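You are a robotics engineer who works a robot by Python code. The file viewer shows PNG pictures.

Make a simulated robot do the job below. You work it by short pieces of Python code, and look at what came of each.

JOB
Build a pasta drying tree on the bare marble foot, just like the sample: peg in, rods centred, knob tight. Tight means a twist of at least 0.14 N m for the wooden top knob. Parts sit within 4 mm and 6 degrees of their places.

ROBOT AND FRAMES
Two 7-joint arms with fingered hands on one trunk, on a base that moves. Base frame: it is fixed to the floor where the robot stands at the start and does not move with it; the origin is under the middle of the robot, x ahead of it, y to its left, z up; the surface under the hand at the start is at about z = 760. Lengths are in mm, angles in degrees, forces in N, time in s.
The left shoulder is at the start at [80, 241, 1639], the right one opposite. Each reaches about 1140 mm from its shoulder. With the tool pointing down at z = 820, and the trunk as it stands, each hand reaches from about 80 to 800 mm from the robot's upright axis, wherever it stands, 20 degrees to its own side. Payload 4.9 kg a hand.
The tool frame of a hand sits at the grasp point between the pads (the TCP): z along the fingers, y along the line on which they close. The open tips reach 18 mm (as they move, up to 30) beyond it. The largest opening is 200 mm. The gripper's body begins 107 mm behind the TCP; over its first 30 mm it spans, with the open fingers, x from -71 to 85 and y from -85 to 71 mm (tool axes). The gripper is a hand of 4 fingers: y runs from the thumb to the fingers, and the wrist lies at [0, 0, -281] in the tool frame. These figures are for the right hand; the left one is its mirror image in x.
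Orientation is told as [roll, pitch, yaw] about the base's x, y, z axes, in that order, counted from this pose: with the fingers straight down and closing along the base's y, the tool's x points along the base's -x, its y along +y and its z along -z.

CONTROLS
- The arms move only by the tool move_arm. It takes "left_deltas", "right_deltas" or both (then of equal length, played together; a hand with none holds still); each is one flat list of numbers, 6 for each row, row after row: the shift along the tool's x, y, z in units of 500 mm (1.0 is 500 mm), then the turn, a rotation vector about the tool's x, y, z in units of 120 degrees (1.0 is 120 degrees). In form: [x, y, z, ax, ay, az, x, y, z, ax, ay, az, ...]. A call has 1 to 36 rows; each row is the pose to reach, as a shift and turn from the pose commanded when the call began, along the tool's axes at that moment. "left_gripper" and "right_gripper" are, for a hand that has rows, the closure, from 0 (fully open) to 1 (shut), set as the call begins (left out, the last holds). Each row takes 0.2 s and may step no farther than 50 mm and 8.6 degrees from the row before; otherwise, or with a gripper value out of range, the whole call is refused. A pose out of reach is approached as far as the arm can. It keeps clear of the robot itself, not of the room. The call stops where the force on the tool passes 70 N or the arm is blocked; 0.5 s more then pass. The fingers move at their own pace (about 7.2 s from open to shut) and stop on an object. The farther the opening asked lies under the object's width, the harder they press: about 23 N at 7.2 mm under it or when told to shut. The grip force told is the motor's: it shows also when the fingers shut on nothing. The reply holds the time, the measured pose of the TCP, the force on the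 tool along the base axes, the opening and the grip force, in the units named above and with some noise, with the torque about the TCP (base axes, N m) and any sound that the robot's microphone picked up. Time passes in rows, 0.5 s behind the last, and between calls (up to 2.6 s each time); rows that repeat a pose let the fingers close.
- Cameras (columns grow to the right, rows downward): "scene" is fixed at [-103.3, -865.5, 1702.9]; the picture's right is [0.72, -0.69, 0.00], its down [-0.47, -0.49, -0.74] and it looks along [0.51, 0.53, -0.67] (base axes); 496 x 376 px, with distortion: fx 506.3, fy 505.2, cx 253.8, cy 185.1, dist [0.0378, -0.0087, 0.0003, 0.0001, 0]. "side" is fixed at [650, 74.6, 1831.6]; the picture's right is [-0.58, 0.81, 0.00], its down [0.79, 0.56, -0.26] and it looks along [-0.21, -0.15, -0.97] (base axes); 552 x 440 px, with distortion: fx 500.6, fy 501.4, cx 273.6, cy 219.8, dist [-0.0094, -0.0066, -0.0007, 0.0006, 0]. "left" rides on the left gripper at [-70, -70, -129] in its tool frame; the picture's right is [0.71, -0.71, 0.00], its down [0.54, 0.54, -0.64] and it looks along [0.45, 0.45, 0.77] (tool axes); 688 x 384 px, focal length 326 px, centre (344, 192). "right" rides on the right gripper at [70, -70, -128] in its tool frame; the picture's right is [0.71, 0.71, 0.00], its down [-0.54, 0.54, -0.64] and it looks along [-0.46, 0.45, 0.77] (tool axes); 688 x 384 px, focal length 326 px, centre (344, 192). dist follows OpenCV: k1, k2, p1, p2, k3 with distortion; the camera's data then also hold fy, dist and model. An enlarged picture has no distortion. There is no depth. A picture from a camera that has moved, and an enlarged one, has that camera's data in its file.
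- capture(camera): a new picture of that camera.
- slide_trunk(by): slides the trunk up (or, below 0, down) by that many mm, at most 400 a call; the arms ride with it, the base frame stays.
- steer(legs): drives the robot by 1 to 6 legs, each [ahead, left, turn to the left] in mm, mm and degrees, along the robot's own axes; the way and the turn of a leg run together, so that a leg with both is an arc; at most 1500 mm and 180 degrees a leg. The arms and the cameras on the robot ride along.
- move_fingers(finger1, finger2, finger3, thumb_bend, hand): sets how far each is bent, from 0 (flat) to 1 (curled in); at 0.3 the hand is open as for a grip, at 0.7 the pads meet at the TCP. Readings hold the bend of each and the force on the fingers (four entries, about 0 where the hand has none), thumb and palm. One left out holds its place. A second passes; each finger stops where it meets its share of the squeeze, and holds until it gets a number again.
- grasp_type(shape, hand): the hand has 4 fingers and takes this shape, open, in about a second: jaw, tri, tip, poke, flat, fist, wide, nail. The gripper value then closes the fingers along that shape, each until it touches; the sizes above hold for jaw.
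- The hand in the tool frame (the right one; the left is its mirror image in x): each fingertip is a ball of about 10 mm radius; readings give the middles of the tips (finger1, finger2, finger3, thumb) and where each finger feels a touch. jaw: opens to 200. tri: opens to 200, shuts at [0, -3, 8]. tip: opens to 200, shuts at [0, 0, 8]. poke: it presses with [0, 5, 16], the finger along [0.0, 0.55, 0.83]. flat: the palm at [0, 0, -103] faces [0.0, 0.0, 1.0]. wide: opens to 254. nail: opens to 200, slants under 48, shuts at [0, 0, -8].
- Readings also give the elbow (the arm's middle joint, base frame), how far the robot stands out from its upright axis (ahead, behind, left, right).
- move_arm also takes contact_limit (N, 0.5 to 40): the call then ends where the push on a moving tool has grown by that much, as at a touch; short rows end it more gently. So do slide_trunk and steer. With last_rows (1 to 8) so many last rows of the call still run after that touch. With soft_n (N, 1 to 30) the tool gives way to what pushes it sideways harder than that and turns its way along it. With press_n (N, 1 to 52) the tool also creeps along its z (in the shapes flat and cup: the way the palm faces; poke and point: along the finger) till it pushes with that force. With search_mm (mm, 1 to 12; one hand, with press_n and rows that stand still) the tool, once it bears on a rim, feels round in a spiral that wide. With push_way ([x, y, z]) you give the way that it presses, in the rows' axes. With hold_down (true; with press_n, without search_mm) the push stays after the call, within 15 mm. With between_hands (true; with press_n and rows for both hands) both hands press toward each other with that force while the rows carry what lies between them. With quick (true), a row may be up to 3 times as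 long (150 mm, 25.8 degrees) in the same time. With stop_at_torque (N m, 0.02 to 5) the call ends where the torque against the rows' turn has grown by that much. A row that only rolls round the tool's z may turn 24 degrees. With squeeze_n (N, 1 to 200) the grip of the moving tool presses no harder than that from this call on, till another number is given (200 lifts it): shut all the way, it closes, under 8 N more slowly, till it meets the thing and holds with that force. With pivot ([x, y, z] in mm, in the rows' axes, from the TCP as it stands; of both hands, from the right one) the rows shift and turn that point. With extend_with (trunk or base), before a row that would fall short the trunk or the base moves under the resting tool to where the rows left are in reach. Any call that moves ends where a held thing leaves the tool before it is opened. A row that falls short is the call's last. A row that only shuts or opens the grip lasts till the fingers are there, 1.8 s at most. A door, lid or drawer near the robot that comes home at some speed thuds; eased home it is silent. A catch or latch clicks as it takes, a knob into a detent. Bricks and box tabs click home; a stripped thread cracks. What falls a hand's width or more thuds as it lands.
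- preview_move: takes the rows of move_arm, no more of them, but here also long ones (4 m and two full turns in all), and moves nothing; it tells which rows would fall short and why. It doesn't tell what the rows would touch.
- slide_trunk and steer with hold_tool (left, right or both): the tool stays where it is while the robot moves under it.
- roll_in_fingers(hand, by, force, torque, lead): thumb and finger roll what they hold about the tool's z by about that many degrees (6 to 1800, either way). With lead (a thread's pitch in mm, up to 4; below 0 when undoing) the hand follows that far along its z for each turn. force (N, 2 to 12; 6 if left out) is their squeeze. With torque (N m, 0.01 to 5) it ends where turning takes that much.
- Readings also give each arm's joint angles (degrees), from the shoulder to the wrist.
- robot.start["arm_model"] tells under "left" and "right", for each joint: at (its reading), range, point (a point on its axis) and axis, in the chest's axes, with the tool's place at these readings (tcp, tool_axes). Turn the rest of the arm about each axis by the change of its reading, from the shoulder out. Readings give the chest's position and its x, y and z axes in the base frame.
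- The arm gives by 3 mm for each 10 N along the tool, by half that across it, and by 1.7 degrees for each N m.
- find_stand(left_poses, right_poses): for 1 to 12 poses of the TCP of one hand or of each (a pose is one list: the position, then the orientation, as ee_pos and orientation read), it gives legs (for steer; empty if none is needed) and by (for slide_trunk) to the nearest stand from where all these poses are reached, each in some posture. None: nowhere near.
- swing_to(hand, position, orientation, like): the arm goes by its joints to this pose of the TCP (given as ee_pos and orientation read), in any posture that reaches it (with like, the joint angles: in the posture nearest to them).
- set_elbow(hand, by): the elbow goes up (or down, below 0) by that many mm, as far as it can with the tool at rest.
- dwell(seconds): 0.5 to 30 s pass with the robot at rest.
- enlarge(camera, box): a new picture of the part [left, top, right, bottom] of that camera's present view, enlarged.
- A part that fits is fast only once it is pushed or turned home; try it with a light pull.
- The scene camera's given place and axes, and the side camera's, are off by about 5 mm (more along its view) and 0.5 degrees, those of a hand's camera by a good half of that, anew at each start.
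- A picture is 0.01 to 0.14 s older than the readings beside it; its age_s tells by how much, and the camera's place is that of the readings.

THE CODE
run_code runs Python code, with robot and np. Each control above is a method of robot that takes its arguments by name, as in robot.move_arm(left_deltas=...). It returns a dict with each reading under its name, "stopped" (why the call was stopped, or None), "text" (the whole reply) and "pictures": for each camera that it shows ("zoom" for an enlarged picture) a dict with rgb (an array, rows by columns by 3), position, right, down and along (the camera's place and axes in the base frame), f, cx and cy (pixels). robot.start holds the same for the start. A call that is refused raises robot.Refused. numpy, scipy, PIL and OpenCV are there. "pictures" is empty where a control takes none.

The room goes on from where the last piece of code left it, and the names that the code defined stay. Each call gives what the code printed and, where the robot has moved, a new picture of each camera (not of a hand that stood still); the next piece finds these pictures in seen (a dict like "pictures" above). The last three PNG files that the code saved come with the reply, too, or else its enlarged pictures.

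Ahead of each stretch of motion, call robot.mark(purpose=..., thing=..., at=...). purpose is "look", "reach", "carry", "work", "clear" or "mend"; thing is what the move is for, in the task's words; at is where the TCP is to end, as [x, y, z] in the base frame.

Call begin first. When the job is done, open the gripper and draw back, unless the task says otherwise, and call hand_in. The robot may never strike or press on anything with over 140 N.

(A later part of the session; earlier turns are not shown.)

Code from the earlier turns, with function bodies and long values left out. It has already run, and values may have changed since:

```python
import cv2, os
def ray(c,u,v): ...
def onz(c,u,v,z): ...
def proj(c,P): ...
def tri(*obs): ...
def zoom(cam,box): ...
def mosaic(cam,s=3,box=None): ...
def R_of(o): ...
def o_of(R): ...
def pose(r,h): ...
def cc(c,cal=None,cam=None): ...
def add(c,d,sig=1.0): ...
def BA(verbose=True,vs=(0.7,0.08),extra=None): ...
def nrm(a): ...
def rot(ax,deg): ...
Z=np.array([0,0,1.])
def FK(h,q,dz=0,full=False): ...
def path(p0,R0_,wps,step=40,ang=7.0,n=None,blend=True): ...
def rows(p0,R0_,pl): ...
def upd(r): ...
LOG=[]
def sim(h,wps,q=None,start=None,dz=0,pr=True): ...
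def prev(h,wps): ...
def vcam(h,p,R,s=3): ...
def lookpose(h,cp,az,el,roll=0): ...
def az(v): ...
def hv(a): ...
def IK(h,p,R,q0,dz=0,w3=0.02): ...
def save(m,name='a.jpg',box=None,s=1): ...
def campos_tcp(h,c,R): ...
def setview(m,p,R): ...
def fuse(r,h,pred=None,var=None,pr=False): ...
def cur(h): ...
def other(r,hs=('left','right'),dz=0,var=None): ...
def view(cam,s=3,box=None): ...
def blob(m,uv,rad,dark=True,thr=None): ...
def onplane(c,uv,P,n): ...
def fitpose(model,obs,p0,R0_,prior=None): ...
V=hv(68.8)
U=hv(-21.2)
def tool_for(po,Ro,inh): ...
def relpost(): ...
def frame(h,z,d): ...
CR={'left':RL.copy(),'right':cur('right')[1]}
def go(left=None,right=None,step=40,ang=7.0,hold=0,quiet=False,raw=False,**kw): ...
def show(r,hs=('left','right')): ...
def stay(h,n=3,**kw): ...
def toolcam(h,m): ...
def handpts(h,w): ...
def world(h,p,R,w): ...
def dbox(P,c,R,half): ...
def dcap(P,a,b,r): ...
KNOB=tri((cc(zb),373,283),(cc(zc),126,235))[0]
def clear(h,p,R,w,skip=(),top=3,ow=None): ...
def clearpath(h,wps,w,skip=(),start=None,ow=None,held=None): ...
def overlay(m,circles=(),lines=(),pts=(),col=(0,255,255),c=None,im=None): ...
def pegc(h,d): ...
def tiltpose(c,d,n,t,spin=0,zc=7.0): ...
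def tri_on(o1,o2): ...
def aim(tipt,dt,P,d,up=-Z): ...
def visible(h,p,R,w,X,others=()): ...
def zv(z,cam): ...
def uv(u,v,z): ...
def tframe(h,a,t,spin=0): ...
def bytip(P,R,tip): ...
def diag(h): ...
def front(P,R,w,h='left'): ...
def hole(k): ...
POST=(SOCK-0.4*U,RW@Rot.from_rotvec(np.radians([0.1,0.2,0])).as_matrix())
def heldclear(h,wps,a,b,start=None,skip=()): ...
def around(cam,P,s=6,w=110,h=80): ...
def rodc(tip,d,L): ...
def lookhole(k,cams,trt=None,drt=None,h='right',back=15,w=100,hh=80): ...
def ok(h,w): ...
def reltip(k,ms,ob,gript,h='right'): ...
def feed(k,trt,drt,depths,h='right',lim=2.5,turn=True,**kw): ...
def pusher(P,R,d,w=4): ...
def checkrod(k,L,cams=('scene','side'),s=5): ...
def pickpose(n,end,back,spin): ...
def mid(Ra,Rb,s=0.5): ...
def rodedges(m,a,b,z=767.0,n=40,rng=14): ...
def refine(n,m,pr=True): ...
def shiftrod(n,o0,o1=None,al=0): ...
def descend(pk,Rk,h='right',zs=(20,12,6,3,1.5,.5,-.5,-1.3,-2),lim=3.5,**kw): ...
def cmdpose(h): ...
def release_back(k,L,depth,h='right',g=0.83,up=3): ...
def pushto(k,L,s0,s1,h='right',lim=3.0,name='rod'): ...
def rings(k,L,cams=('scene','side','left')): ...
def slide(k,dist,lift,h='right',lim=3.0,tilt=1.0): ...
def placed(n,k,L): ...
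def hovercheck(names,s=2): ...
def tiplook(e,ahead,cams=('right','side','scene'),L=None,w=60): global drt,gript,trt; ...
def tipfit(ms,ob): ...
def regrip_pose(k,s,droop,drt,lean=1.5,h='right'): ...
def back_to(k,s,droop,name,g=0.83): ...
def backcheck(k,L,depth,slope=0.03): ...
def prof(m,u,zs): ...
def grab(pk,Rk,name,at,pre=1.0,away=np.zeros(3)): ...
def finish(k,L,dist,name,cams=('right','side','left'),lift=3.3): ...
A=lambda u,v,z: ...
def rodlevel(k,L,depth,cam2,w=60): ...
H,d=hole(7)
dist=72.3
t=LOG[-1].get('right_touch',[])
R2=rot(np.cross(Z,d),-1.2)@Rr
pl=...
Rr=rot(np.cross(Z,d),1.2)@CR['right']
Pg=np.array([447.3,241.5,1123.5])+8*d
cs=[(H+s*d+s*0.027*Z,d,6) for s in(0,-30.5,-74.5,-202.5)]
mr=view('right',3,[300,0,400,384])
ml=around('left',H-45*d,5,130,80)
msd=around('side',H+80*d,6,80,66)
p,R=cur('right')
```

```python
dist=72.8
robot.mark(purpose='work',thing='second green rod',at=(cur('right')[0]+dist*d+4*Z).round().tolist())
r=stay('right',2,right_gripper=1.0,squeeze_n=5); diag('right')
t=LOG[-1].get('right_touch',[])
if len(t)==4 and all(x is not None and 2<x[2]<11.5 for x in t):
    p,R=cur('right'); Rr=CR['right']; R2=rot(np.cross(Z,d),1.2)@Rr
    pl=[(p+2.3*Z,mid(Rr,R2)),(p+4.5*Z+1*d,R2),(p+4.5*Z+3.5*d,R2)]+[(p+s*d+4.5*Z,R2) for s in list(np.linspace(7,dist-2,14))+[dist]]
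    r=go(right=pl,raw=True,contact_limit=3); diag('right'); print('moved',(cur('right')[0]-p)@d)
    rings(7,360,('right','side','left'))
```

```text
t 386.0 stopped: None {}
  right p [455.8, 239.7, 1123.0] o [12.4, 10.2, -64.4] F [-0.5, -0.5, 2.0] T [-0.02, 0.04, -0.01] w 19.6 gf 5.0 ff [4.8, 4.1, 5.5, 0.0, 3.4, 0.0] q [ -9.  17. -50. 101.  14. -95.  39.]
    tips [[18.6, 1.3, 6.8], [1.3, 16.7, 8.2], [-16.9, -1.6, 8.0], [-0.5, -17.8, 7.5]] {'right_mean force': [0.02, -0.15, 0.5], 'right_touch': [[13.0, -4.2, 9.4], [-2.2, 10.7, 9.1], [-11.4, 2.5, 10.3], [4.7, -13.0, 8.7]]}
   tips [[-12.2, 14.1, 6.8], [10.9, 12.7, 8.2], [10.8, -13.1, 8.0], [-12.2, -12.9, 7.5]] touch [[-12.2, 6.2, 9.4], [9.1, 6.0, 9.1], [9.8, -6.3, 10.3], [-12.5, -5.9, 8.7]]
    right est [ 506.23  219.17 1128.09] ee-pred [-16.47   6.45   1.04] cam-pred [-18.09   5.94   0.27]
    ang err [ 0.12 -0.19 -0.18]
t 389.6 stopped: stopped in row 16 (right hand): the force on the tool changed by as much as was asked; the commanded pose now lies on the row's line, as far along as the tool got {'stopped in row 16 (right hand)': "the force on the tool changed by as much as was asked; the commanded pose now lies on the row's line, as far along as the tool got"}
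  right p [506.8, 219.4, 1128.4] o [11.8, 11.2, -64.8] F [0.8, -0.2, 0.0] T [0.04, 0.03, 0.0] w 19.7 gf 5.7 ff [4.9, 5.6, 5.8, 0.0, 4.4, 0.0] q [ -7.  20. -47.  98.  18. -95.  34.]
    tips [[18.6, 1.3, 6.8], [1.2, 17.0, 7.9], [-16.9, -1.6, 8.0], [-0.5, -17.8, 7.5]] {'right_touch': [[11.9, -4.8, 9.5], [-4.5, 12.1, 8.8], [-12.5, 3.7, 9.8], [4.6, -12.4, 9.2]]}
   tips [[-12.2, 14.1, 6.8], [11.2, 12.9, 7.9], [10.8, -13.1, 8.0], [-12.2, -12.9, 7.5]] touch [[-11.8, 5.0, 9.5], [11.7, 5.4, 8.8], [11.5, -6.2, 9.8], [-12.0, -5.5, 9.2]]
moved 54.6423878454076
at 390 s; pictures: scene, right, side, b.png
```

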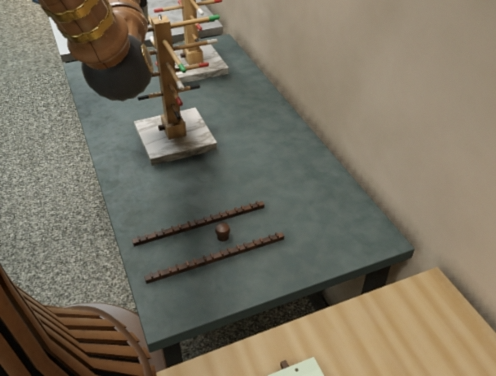

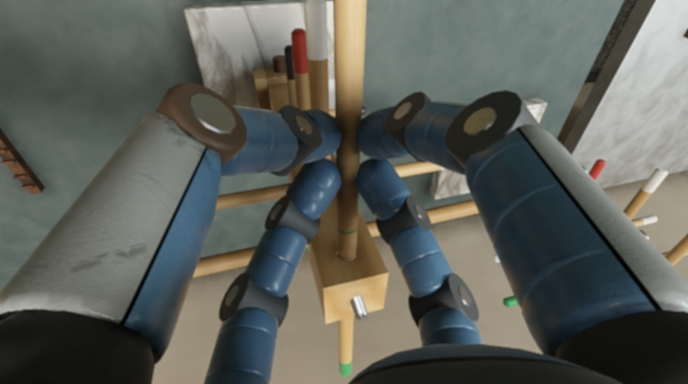

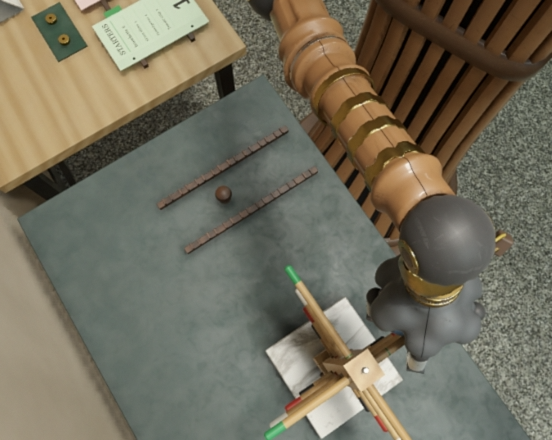

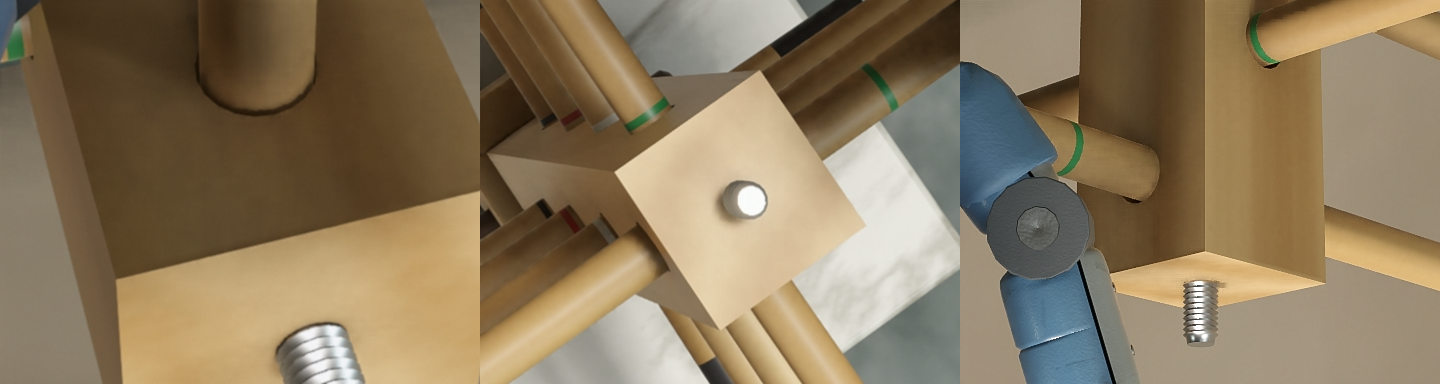

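```python
m=around('side',H+20*d,6,80,64); Pr=onz(cc(m),400,87.5,H[2]-0.5); rest=-(Pr-H)@d-2; print(rest)
dist=(rest+18.2)/2
p,R=cur('right'); print(clear('right',p+dist*d,R,35))
r=go(right=[(p+s*d,CR['right']) for s in (2,6,11,dist-3,dist)],raw=True,contact_limit=3); print('moved',(cur('right')[0]-p)@d)
rings(7,360,('right','side','left'))
```

```text
21.907163960440982
[(12.5, 'post', 'mid'), (28.5, 'stud', 'mid'), (41.8, 'G2', 'dist')]
    right est [ 511.75  215.76 1127.46] ee-pred [-13.22   3.38  -0.22] cam-pred [-13.25   4.58  -1.09]
    ang err [ 0.05 -0.08 -0.07]
t 391.1 stopped: stopped in row 4 (right hand): the force on the tool changed by as much as was asked; the commanded pose now lies on the row's line, as far along as the tool got {'stopped in row 4 (right hand)': "the force on the tool changed by as much as was asked; the commanded pose now lies on the row's line, as far along as the tool got"}
  right p [511.7, 215.3, 1127.8] o [11.8, 11.2, -64.8] F [-0.2, -0.8, 0.7] T [0.01, 0.0, 0.01] w 19.7 gf 5.2 ff [4.7, 5.7, 6.0, 0.0, 4.3, 0.0] q [ -7.  20. -46.  98.  18. -95.  34.]
    tips [[18.6, 1.3, 6.8], [1.2, 17.0, 7.9], [-16.9, -1.6, 8.0], [-0.5, -17.8, 7.5]] {'right_touch': [[12.2, -3.9, 9.4], [-3.3, 11.7, 8.6], [-12.5, 3.9, 10.8], [5.1, -13.0, 9.1]]}
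moved 6.383896308380015
at 391 s; pictures: scene, right, side, b.png
```

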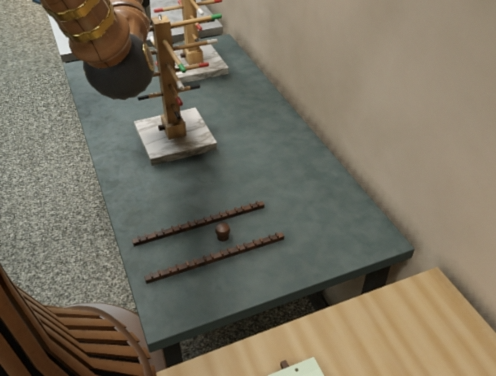

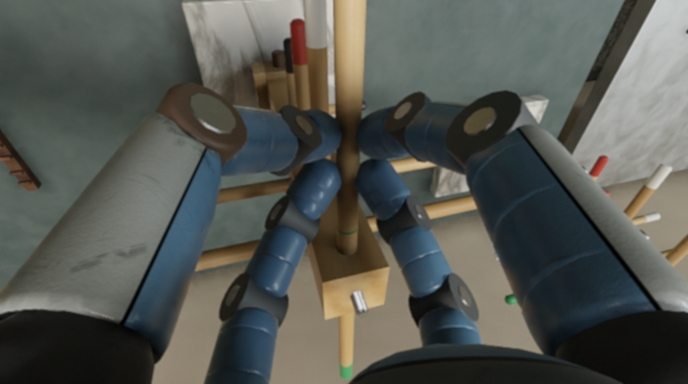

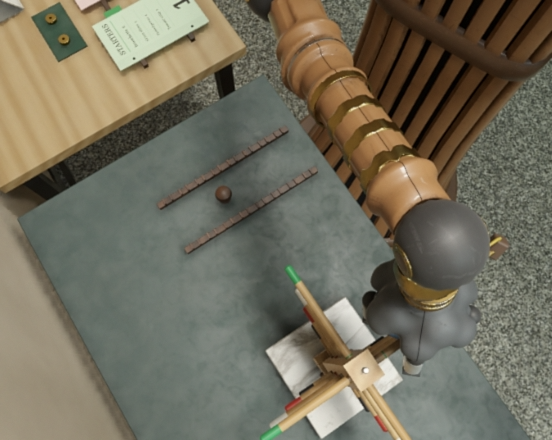

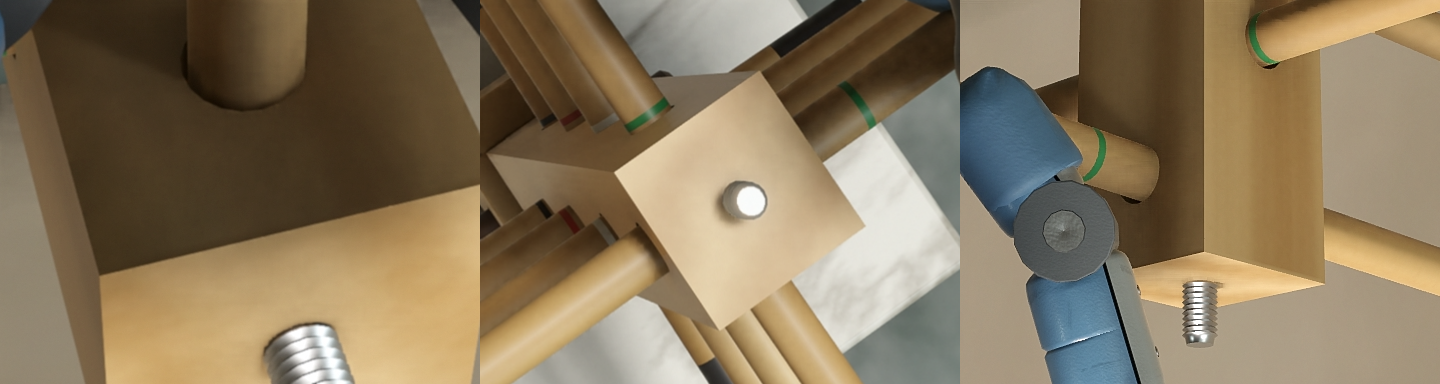

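```python
T=H+186*d
ms={c:around(c,T-25*d,6,70,60) for c in('scene','side','left')}
save(np.hstack([overlay(m,rodc(T,d,0),[(H,T)]) for m in ms.values()]),'a.png')
p,R=cur('right'); B=np.array([d,np.cross(Z,d),Z]); print(B@(p+R@[0,0,10.5]-H))
for c,m in ms.items(): print(c,proj(cc(m),T-30*d))
```

```text
[-66.78   0.72  -2.58]
scene [201.07 113.85]
side [229.33 288.51]
left [204.8  178.24]
at 391 s; pictures: a.png
```

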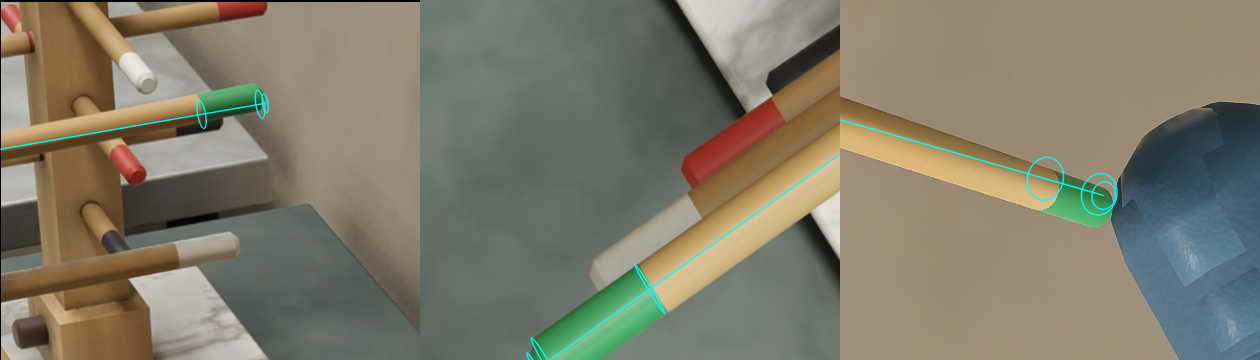

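```python
p,R=cur('right'); Rr=CR['right']; R2=rot(np.cross(Z,d),1.5)@Rr; dist=14.3
r=go(right=[(p+2.7*Z,R2)]+[(p+s*d+2.7*Z,R2) for s in (2,6,11,dist)],raw=True,contact_limit=4); print('moved',(cur('right')[0]-p)@d)
rings(7,360,('right','side','left'))
```

```text
right est [ 525.74  211.35 1129.51] ee-pred [ 1.62  1.31 -0.41] cam-pred [ 0.68  1.64 -2.2 ]
    ang err [-0.21  0.02  0.12]
t 392.7 stopped: None {}
  right p [526.7, 211.9, 1129.7] o [10.6, 12.1, -64.9] F [0.5, 0.2, 0.2] T [-0.01, 0.05, -0.03] w 19.7 gf 4.9 ff [4.8, 5.5, 6.3, 0.0, 4.1, 0.0] q [ -7.  21. -45.  96.  21. -95.  33.]
    tips [[18.6, 1.3, 6.8], [1.2, 17.0, 7.9], [-16.9, -1.6, 8.0], [-0.5, -17.8, 7.5]] {'right_touch': [[13.3, -3.8, 8.9], [-3.4, 12.6, 9.5], [-11.7, 4.0, 9.6], [4.4, -12.7, 8.6]]}
moved 14.628744610402899
at 393 s; pictures: scene, right, side, b.png
```

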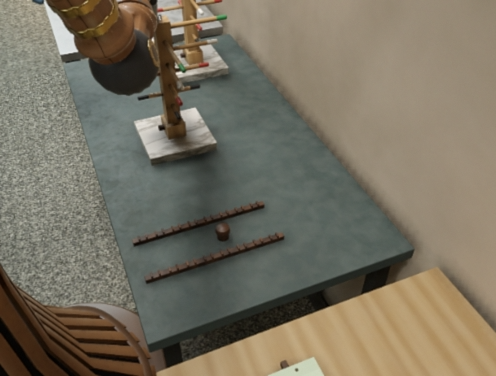

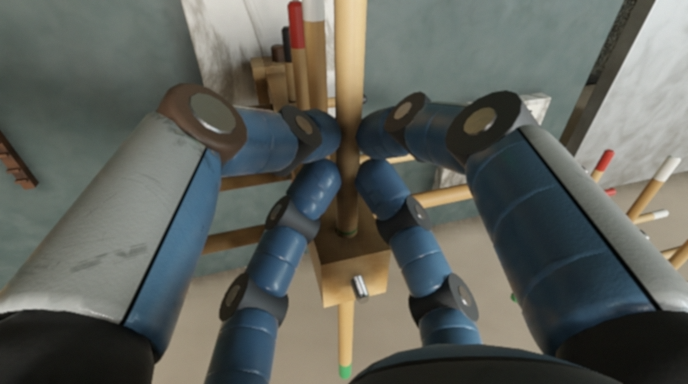

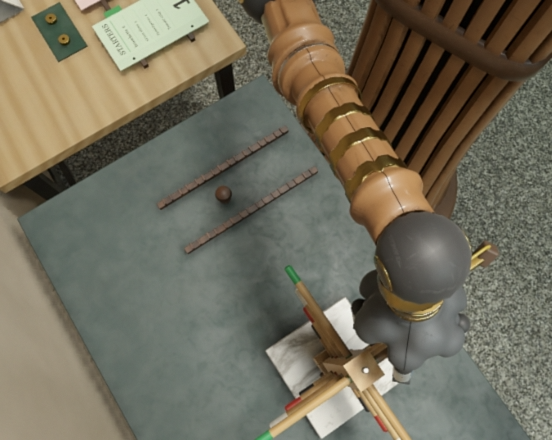

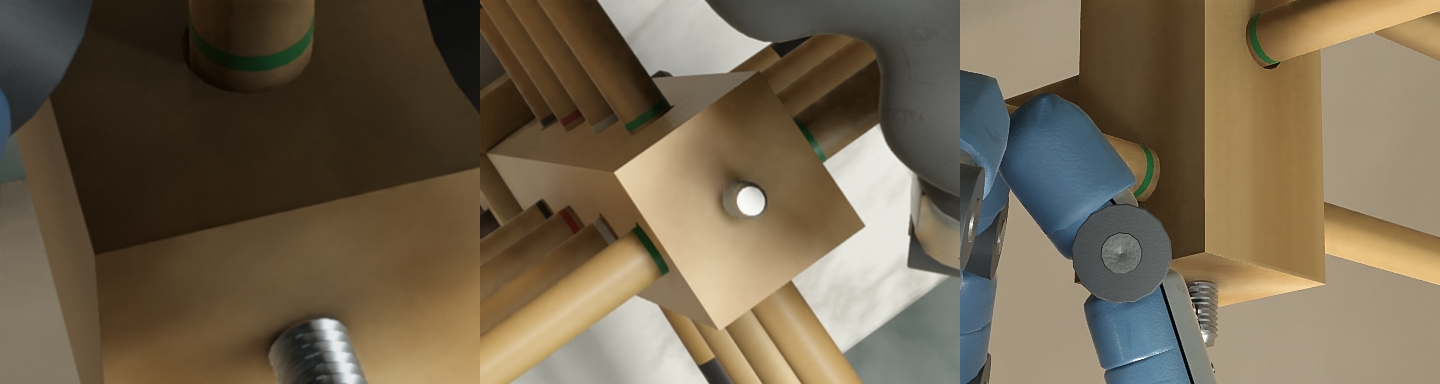

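```python
placed('G1',7,360)
ms={c:around(c,KNOB-15*Z,6,40,40) for c in('scene','side','left')}
ax=np.array([KNOB[0],KNOB[1],0])
cs=[(ax+761*Z,Z,14),(ax+782*Z,Z,18),(ax+795*Z,Z,10)]
save(np.vstack([np.hstack([m['rgb'] for m in ms.values()]),np.hstack([overlay(m,cs) for m in ms.values()])]),'a.png',s=2)
print(robot.start['arm_model']['right']['range'] if 'range' in robot.start['arm_model']['right'] else robot.start['arm_model']['right'])
```

```text
[[-107.0, 107.0], [-66.0, 124.0], [-147.0, 147.0], [2.0, 147.0], [-164.0, 164.0], [-115.0, 115.0], [-172.0, 172.0]]
at 393 s; pictures: a.png
```

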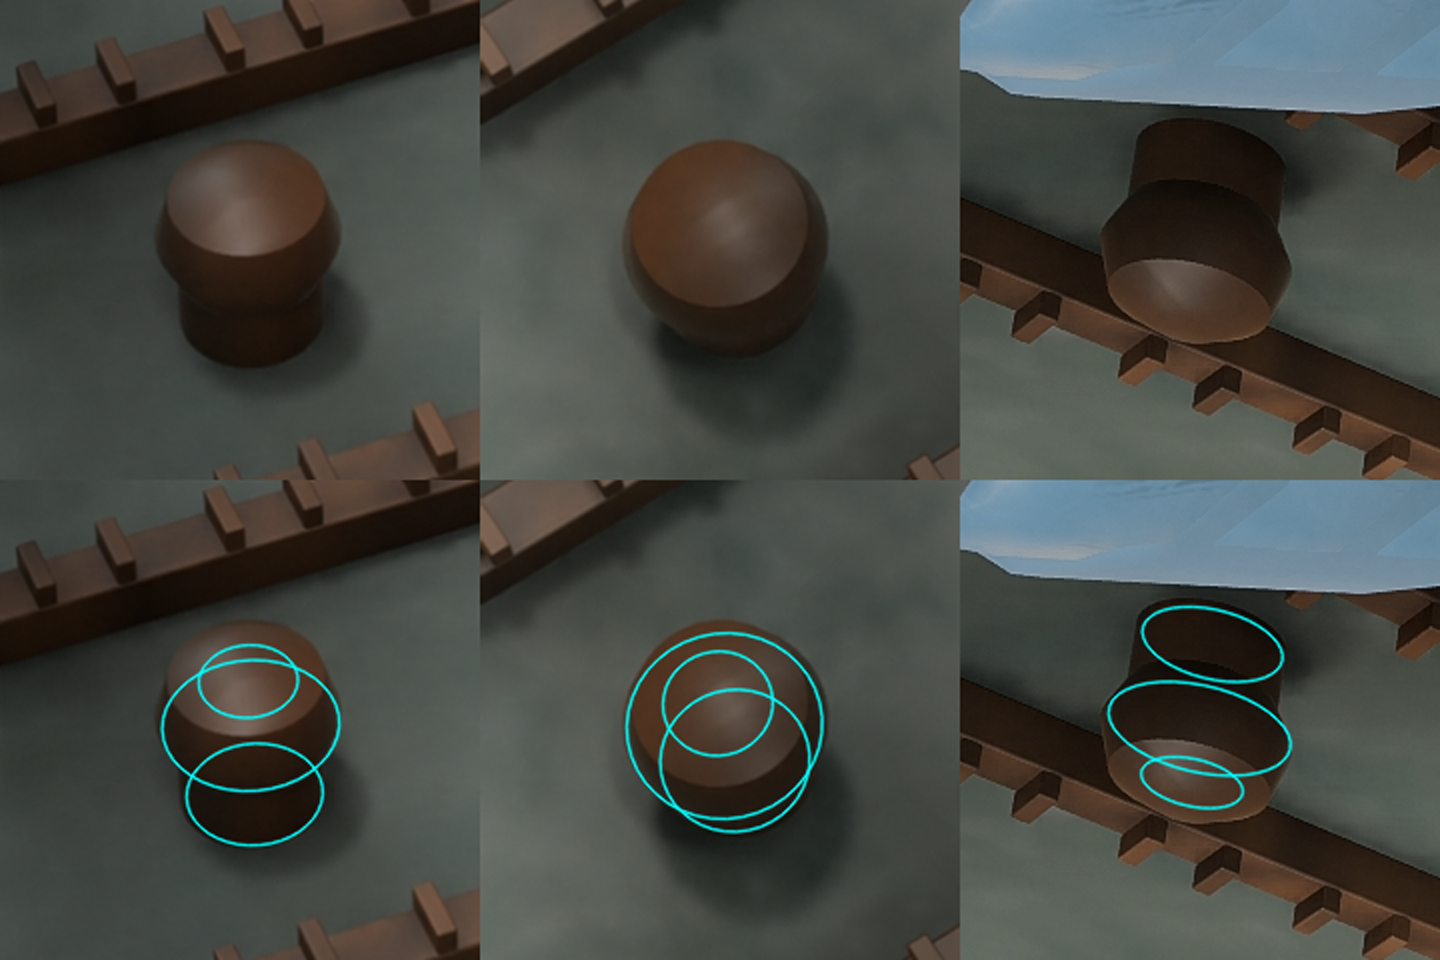

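```python
Kc,e_=tri((cc(ms['scene']),247/2,198/2),(cc(ms['side']),(719-480)/2,223/2),(cc(ms['left']),(1189-960)/2,301/2)); print(Kc,e_)
p,R=cur('right'); Rr=CR['right']
Rk=frame('right',-Z,V); pk=np.array([Kc[0],Kc[1],794.])
w=[(p-24*Rr[:,2]-14*U,Rr),(p+36*Z-70*V-40*U,Rr),(p-230*V-15*Z-30*U,mid(Rr,Rk,0.35)),(pk+100*Z+15*V,mid(Rr,Rk,0.95)),(pk+38*Z,Rk)]
clearpath('right',w[:1],36); clearpath('right',w[1:],57,start=w[0]); q=sim('right',w+[(pk,Rk)]); print(clear('right',pk,Rk,57,top=5))
ST=POST[0]+POST[1]@[0,0,304]; print(ST)
for dz in (0,60,100):
    print(dz); q2=sim('right',[(ST+62*Z,rot(Z,85)@Rk),(ST+33*Z,rot(Z,85)@Rk)],q=q,start=(pk+(dz+30)*Z,Rk),dz=dz)
ok('right',w+[(pk-3*Z,Rk)])
```

```text
[ 431.52 -211.18  795.23] [0.33, 0.07, 0.35]
  clear right [(1.8, 'G1', 'dist'), (13.7, 'post', 'mid'), (28.6, 'stud', 'mid'), (44.1, 'G2', 'dist'), (48.2, 'W1', 'dist')]
  clear right [(18.2, 'G1', 'dist'), (26.6, 'knob', 'dist'), (31.3, 'post', 'dist'), (40.7, 'stud', 'mid'), (42.4, 'rail1', 'dist')]
  sim right [ 511.  210. 1153.] q [ -7.  21. -44. 100.  20. -98.  33.] err 0.0 elbow [ 259. -185. 1292.]
  sim right [ 463.  161. 1166.] q [  -5.   11.  -41.  112.   15. -105.   28.] err 0.0 elbow [ 191. -200. 1267.]
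  sim right [ 415.    8. 1115.] q [   1.   -7.  -28.  121.    7. -110.  -26.] err 0.0 elbow [  62. -217. 1252.]
  sim right [ 437. -197.  894.] q [   9.  -11.  -12.   96.   -1.  -85. -107.] err 0.0 elbow [  32. -221. 1254.]
  sim right [ 432. -211.  832.] q [   9.  -10.  -11.   86.   -2.  -76. -112.] err 0.0 elbow [  41. -223. 1253.]
  sim right [ 432. -211.  794.] q [   9.   -8.  -11.   79.   -1.  -70. -112.] err 0.0 elbow [  57. -225. 1252.]
[(9.2, 'knob', 'dist'), (15.0, 'rail1', 'dist'), (15.5, 'table', 'dist'), (17.2, 'rail0', 'dist'), (191.7, 'G2', 'wrist')]
[ 593.55  186.37 1139.89]
0
  sim right [ 594.  186. 1202.] q [ -23.   35.  -26.   83.   16. -114. -148.] err 0.0 elbow [ 335. -111. 1353.]
  sim right [ 594.  186. 1173.] q [ -23.   33.  -25.   81.   15. -111. -149.] err 0.0 elbow [ 327. -113. 1346.]
60
  sim right [ 594.  186. 1202.] q [ -22.   32.  -26.   78.   14. -107. -149.] err 0.0 elbow [ 322. -116. 1402.]
  sim right [ 594.  186. 1173.] q [ -23.   31.  -26.   75.   14. -103. -150.] err 0.0 elbow [ 315. -116. 1398.]
100
  sim right [ 594.  186. 1202.] q [ -23.   31.  -27.   74.   14. -102. -150.] err 0.0 elbow [ 315. -118. 1437.]
  sim right [ 594.  186. 1173.] q [ -23.   31.  -26.   71.   13.  -98. -151.] err 0.0 elbow [ 310. -116. 1434.]
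at 393 s; pictures: scene, side
```

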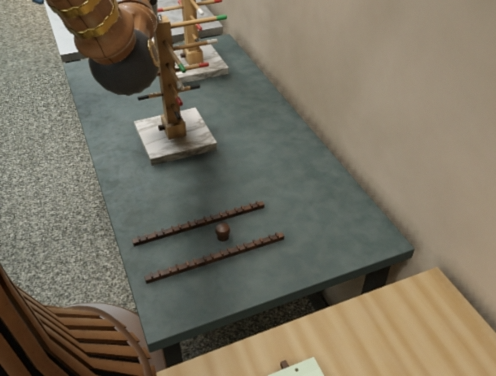

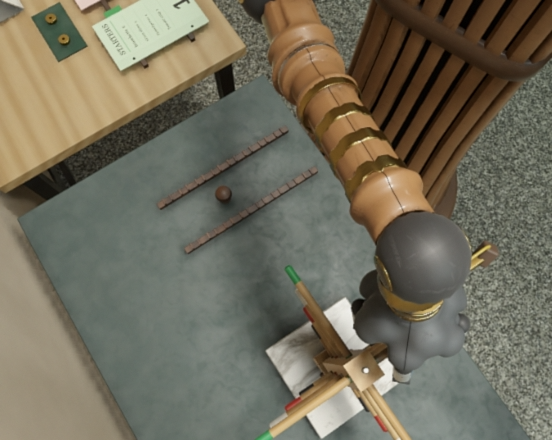

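```python
robot.mark(purpose='clear',thing='second green rod',at=w[1][0].round().tolist())
stay('right',1,right_gripper=0.84,squeeze_n=200)
robot.mark(purpose='reach',thing='top knob',at=pk.round().tolist())
r=go(right=w,step=40,ang=7.5,right_gripper=0.73); diag('right')
ax=np.array([Kc[0],Kc[1],0]); m=around('right',Kc,4,160,130)
save(overlay(m,[(ax+761*Z,Z,14.7),(ax+785*Z,Z,18.7),(ax+795.2*Z,Z,16)]),'a.png',s=1.5); print(cmdpose('right'))
```

```text
t 394.1 stopped: None {}
  right p [526.5, 212.0, 1129.9] o [10.6, 12.1, -64.9] F [1.0, 0.3, -0.5] T [0.04, -0.01, 0.01] w 32.8 gf 0.0 ff [0.0, 0.1, 0.1, 0.0, 0.0, 0.0] q [ -7.  21. -45.  96.  21. -95.  33.]
    tips [[24.9, 0.2, 8.1], [0.6, 25.6, 8.2], [-26.1, 0.3, 8.4], [-0.2, -25.0, 8.0]] {'right_mean force': [0.04, -0.04, 0.2]}
    right est [ 430.79 -212.25  832.4 ] ee-pred [-0.82 -1.52  0.2 ] cam-pred [-0.83 -0.75  0.82]
    ang err [0.14 0.17 0.2 ]
t 398.1 stopped: None {}
  right p [430.7, -212.7, 832.2] o [0.2, 0.1, 24.0] F [0.5, -0.6, 0.6] T [0.0, 0.0, 0.0] w 54.3 gf 0.0 ff [0.0, 0.0, 0.0, 0.0, 0.0, 0.1] q [  11.  -11.  -12.   86.   -2.  -76. -113.]
    tips [[35.7, -0.1, 7.5], [-0.1, 37.6, 8.2], [-36.5, 0.0, 7.9], [0.9, -35.5, 8.9]] {}
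   tips [[-25.3, 25.2, 7.5], [26.7, 26.5, 8.2], [25.8, -25.8, 7.9], [-25.7, -24.5, 8.9]] touch []
[ 431.46 -211.21  832.12]
at 398 s; pictures: scene, right, side, a.png
```

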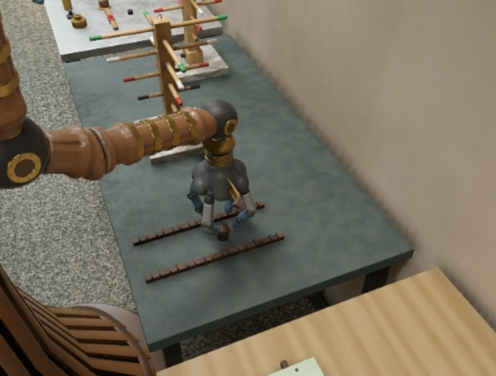

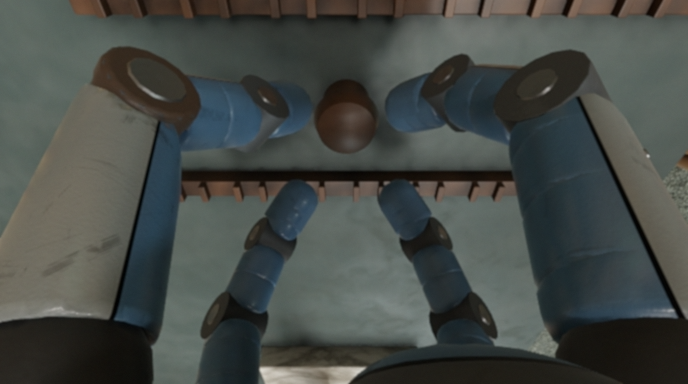

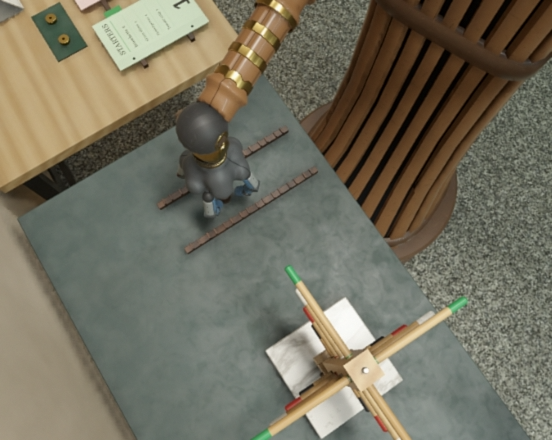

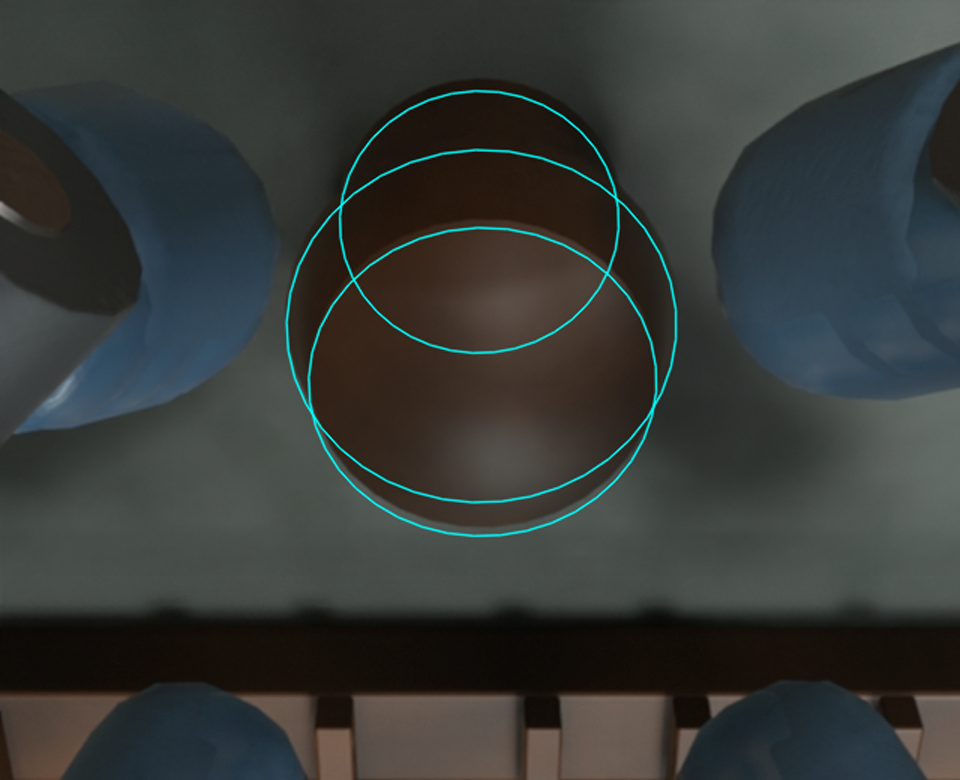

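```python
pk=np.array([Kc[0],Kc[1],792.3])-1.1*V
r=go(right=[(pk+z_*Z,Rk) for z_ in (28,14,5,1,0)],raw=True)
r=stay('right',2,right_gripper=1.0,squeeze_n=8); diag('right')
p,R=cur('right'); ax=np.array([p[0],p[1],0]); m=around('right',Kc-10*Z,4,160,130)
save(overlay(m,[(ax+761*Z,Z,14.7),(ax+785*Z,Z,18.7),(ax+795.2*Z,Z,16)]),'a.png',s=1.5)
```

```text
right est [ 431.42 -212.11  791.61] ee-pred [ 0.78  0.2  -1.8 ] cam-pred [ 0.25  0.16 -0.6 ]
    ang err [0.  0.  0.2]
t 399.5 stopped: None {}
  right p [431.9, -212.0, 790.5] o [0.0, 0.0, 24.0] F [-0.4, -0.1, -0.5] T [-0.01, 0.03, -0.01] w 54.3 gf 0.0 ff [0.1, 0.0, 0.0, 0.0, 0.1, 0.0] q [  10.   -8.  -12.   78.   -2.  -70. -112.]
    tips [[35.7, -0.1, 7.5], [-0.1, 37.6, 8.2], [-36.5, 0.0, 7.9], [0.9, -35.5, 8.9]] {}
t 401.4 stopped: None {}
  right p [431.9, -212.0, 790.6] o [0.0, 0.0, 24.0] F [-0.5, -0.1, 0.1] T [-0.01, 0.02, 0.01] w 35.3 gf 5.7 ff [5.6, 5.2, 5.5, 0.0, 4.8, 0.0] q [  10.   -8.  -12.   78.   -2.  -70. -112.]
    tips [[26.9, -0.6, 7.0], [-0.3, 26.0, 8.2], [-25.4, 0.3, 8.2], [-0.1, -25.5, 6.8]] {'right_mean force': [-0.15, 0.11, 0.13], 'right_touch': [[19.3, 0.3, 7.6], [0.4, 18.8, 6.1], [-17.7, -1.2, 4.9], [-0.2, -19.5, 6.2]]}
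   tips [[-19.4, 18.6, 7.0], [18.6, 18.2, 8.2], [18.2, -17.7, 8.2], [-18.0, -18.1, 6.8]] touch [[-13.4, 13.9, 7.6], [13.0, 13.6, 6.1], [11.7, -13.4, 4.9], [-13.6, -13.9, 6.2]]
at 401 s; pictures: scene, right, side, a.png
```

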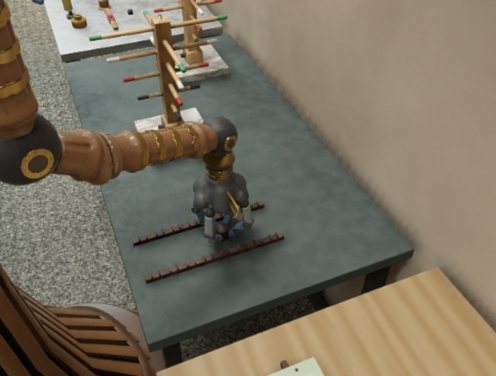

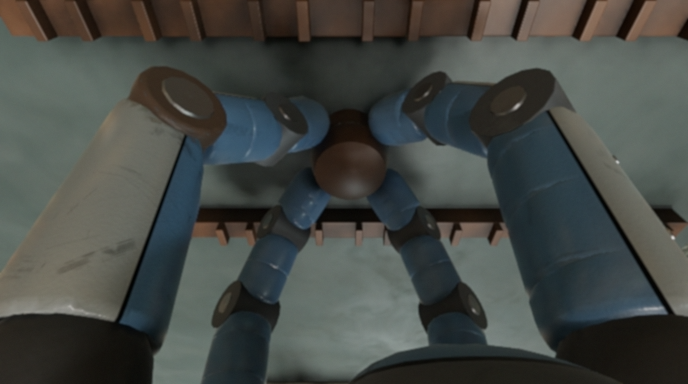

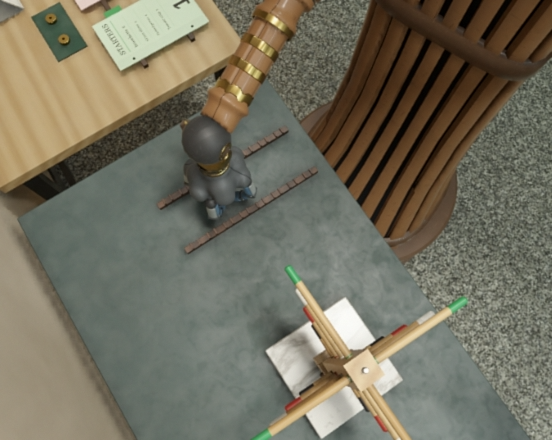

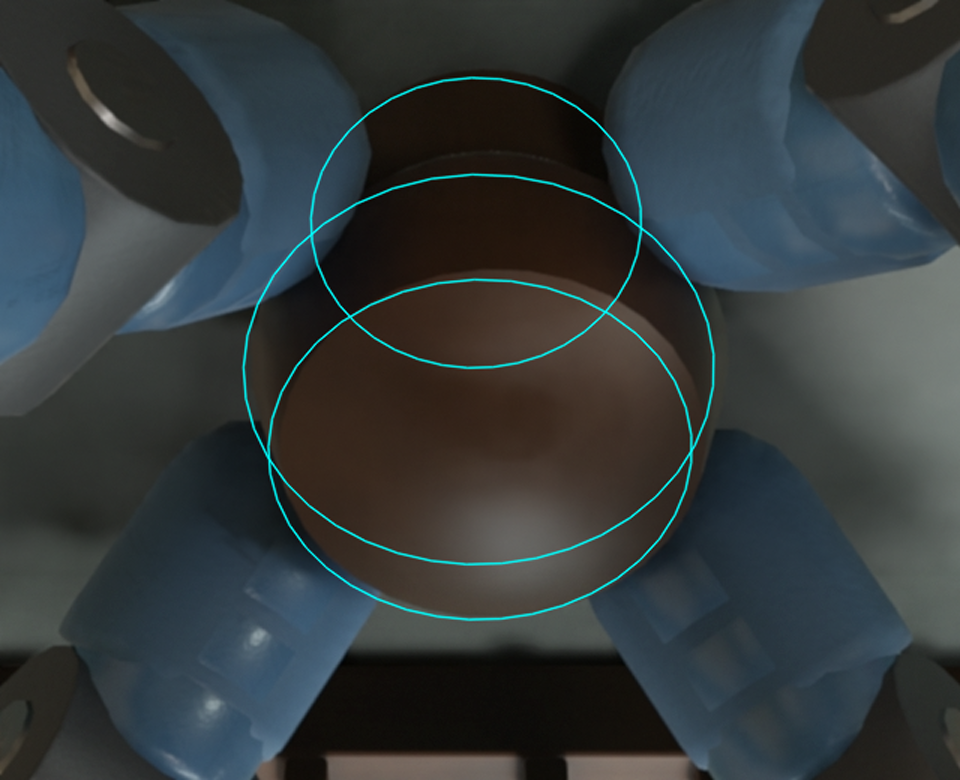

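```python
robot.mark(purpose='carry',thing='top knob',at=(ST+44*Z).round().tolist())
r=other(robot.slide_trunk(by=90),dz=90); diag('right')
KNOB0=KNOB.copy(); KNOB=np.array([0,0,-500.])
p,R=cur('right'); Rs=rot(Z,90)@Rk; Ph=ST+56*Z
w=[(np.array([450,-90,1120.]),rot(Z,25)@Rk),(np.array([520,60,1200.]),rot(Z,65)@Rk),(Ph+14*Z-12*V-4*U,Rs),(Ph,Rs)]
clearpath('right',w,36); heldclear('right',w,np.array([0,0,10.]),np.array([0,0,24.])); sim('right',w); ok('right',w)
t=LOG[-1].get('right_touch',[])
if len(t)==4 and all(x is not None for x in t):
    r=go(right=w,step=32,ang=7); diag('right')
    p,R=cur('right'); ms={c:around(c,ST+22*Z,6,w_,w_) for c,w_ in(('left',80),('scene',60),('right',110))}
    cs=[(p+R@[0,0,30],R[:,2],14.7),(p+R@[0,0,-4.2],R[:,2],16)]
    ims=[overlay(m,[(ST,Z,4),(ST+16*Z,Z,4)],im=overlay(m,cs,col=(255,0,255))) for m in ms.values()]
    save(np.hstack([np.pad(i,((0,660-i.shape[0]),(0,0),(0,0))) for i in ims]),'a.png')
```

```text
left est [ 470.75  449.18 1277.72] ee-pred [-0.2  -0.01 -1.92] cam-pred [-0.05 -0.16 -0.5 ]
    right est [ 431.23 -212.15  881.4 ] ee-pred [-0.62 -0.33 -0.03] cam-pred [-0.68  0.08 -0.16]
t 403.1 stopped: None {}
  left p [470.6, 449.2, 1276.3] o [22.2, 20.7, 166.0] F [-1.8, 0.2, -0.1] T [0.04, -0.02, 0.01] w 108.8 gf 0.1 ff [0.0, 0.0, 0.0, 0.0, 0.0, 0.0] q [ -67.  -47.   80.  114.   73.  -85. -106.]
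    tips [[-64.3, -0.6, 8.0], [0.6, 64.0, 8.2], [65.0, -0.2, 8.0], [-0.4, -64.3, 8.2]] {}
  right p [430.9, -212.4, 881.4] o [0.0, 0.1, 23.9] F [-0.5, -0.2, -0.1] T [0.01, 0.0, 0.02] w 35.1 gf 5.5 ff [5.1, 4.7, 4.8, 0.1, 4.3, 0.0] q [  11.   -9.  -12.   78.   -2.  -70. -112.]
    tips [[26.9, -0.6, 7.0], [-0.3, 26.0, 8.2], [-25.4, 0.3, 8.2], [-0.1, -25.5, 6.8]] {'right_touch': [[20.3, -0.5, 7.4], [0.4, 19.4, 5.5], [-17.4, -0.5, 6.2], [0.3, -18.4, 6.8]]}
   tips [[-19.4, 18.6, 7.0], [18.6, 18.2, 8.2], [18.2, -17.7, 8.2], [-18.0, -18.1, 6.8]] touch [[-14.7, 14.0, 7.4], [13.4, 14.0, 5.5], [12.0, -12.7, 6.2], [-13.2, -12.8, 6.8]]
  clear right [(28.0, 'stud', 'dist'), (38.0, 'post', 'dist'), (53.7, 'G1', 'dist'), (57.8, 'G2', 'dist'), (94.3, 'rail1', 'dist')]
  held [('post', 26.0), ('G1', 40.0), ('G2', 57.5), ('rail1', 91.6), ('rail0', 93.5)]
  sim right [ 450.  -90. 1120.] q [   1.   -7.  -20.  111.   -2. -104. -120.] err 0.0 elbow [  62. -224. 1342.]
  sim right [ 520.   60. 1200.] q [ -12.   13.  -26.  100.    6. -112. -139.] err 0.0 elbow [ 212. -192. 1364.]
  sim right [ 585.  177. 1210.] q [ -22.   30.  -27.   78.   14. -105. -155.] err 0.0 elbow [ 310. -126. 1422.]
  sim right [ 594.  186. 1196.] q [ -23.   31.  -26.   74.   14. -102. -155.] err 0.0 elbow [ 316. -118. 1429.]
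    right est [ 594.34  187.85 1195.15] ee-pred [ 1.05  1.43 -1.09] cam-pred [ 0.67  2.04 -0.44]
    ang err [-0.34  0.28  0.2 ]
t 407.7 stopped: None {}
  right p [594.6, 187.8, 1194.8] o [0.4, 0.2, 114.0] F [0.0, -0.3, -0.7] T [0.0, 0.0, 0.04] w 34.7 gf 5.2 ff [6.3, 5.9, 6.1, 0.0, 6.3, 0.1] q [ -18.   33.  -35.   74.   18. -102. -152.]
    tips [[26.9, -0.6, 7.0], [1.5, 25.8, 7.8], [-24.3, -0.4, 8.3], [-0.1, -25.5, 6.8]] {'right_touch': [[19.7, 0.7, 7.9], [-0.3, 17.8, 6.5], [-17.1, 0.7, 4.5], [-0.4, -19.6, 5.7]]}
   tips [[-19.4, 18.6, 7.0], [17.2, 19.3, 7.8], [16.9, -17.5, 8.3], [-18.0, -18.1, 6.8]] touch [[-13.4, 14.4, 7.9], [12.8, 12.4, 6.5], [12.6, -11.6, 4.5], [-13.6, -14.1, 5.7]]
at 408 s; pictures: scene, right, left, side, a.png
```

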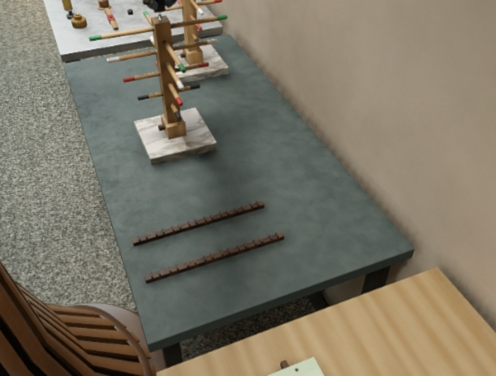

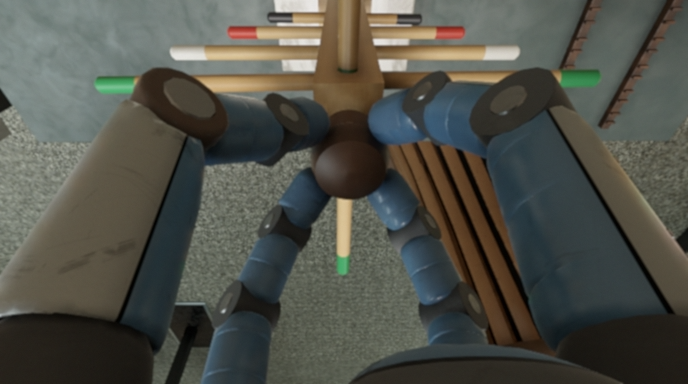

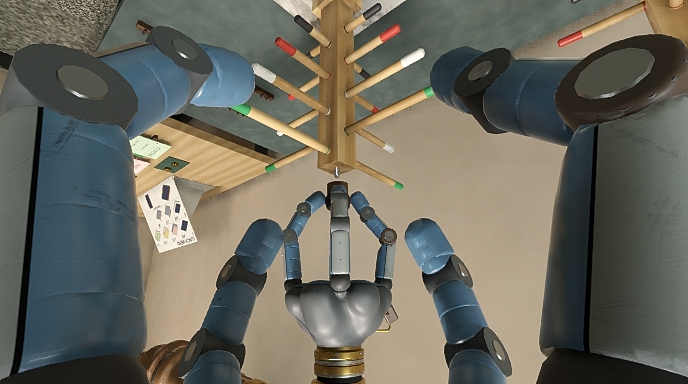

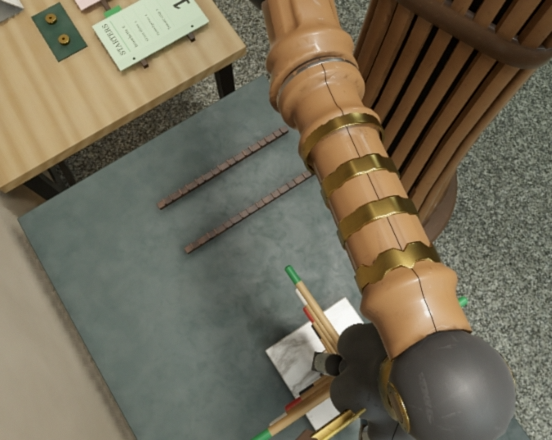

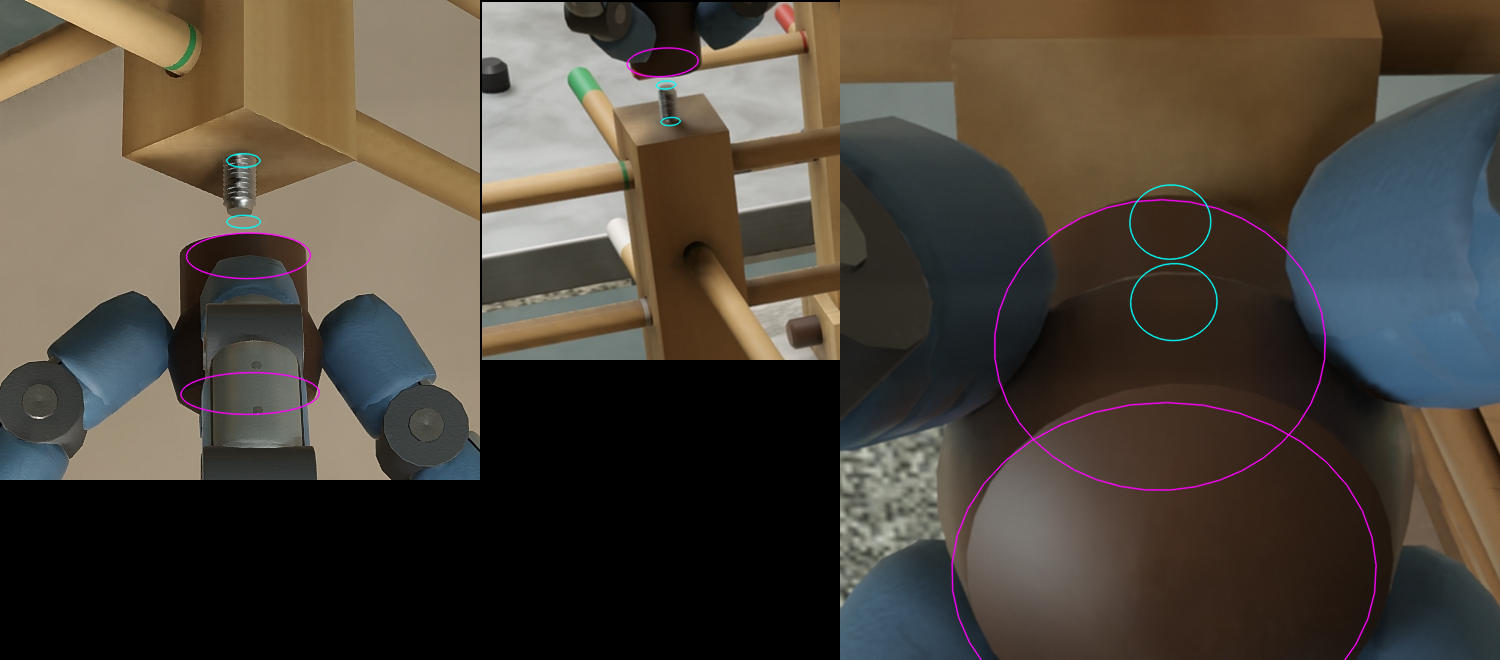

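```python
g=lambda im:(255*(im/255.)**0.6).astype(np.uint8)
save(np.hstack([cv2.resize(g(ms['left']['rgb'][120:360,120:360]),None,fx=3,fy=3,interpolation=cv2.INTER_CUBIC),cv2.resize(g(ms['scene']['rgb'][0:144,115:259]),None,fx=5,fy=5,interpolation=cv2.INTER_CUBIC)]),'a.png')
S1,e1=tri((cc(ms['left']),239.5,208),(cc(ms['scene']),187.5,90)); K1_,e2_=tri((cc(ms['left']),243.5,256),(cc(ms['scene']),187,63)); print(S1,e1,K1_,e2_,K1_-S1)
for px in((951-840,40),(1381-840,38)):
    c_=onz(cc(ms['right']),*px,1139.5); print((c_-p)@U,(c_-p)@V)
```

```text
[ 593.32  185.88 1152.99] [0.78, 0.78] [ 594.5   185.25 1164.74] [0.56, 0.56] [ 1.18 -0.62 11.75]
18.132258861252012 18.808982423784848
18.142909213163172 -21.14888632086373
at 408 s; pictures: a.png
```

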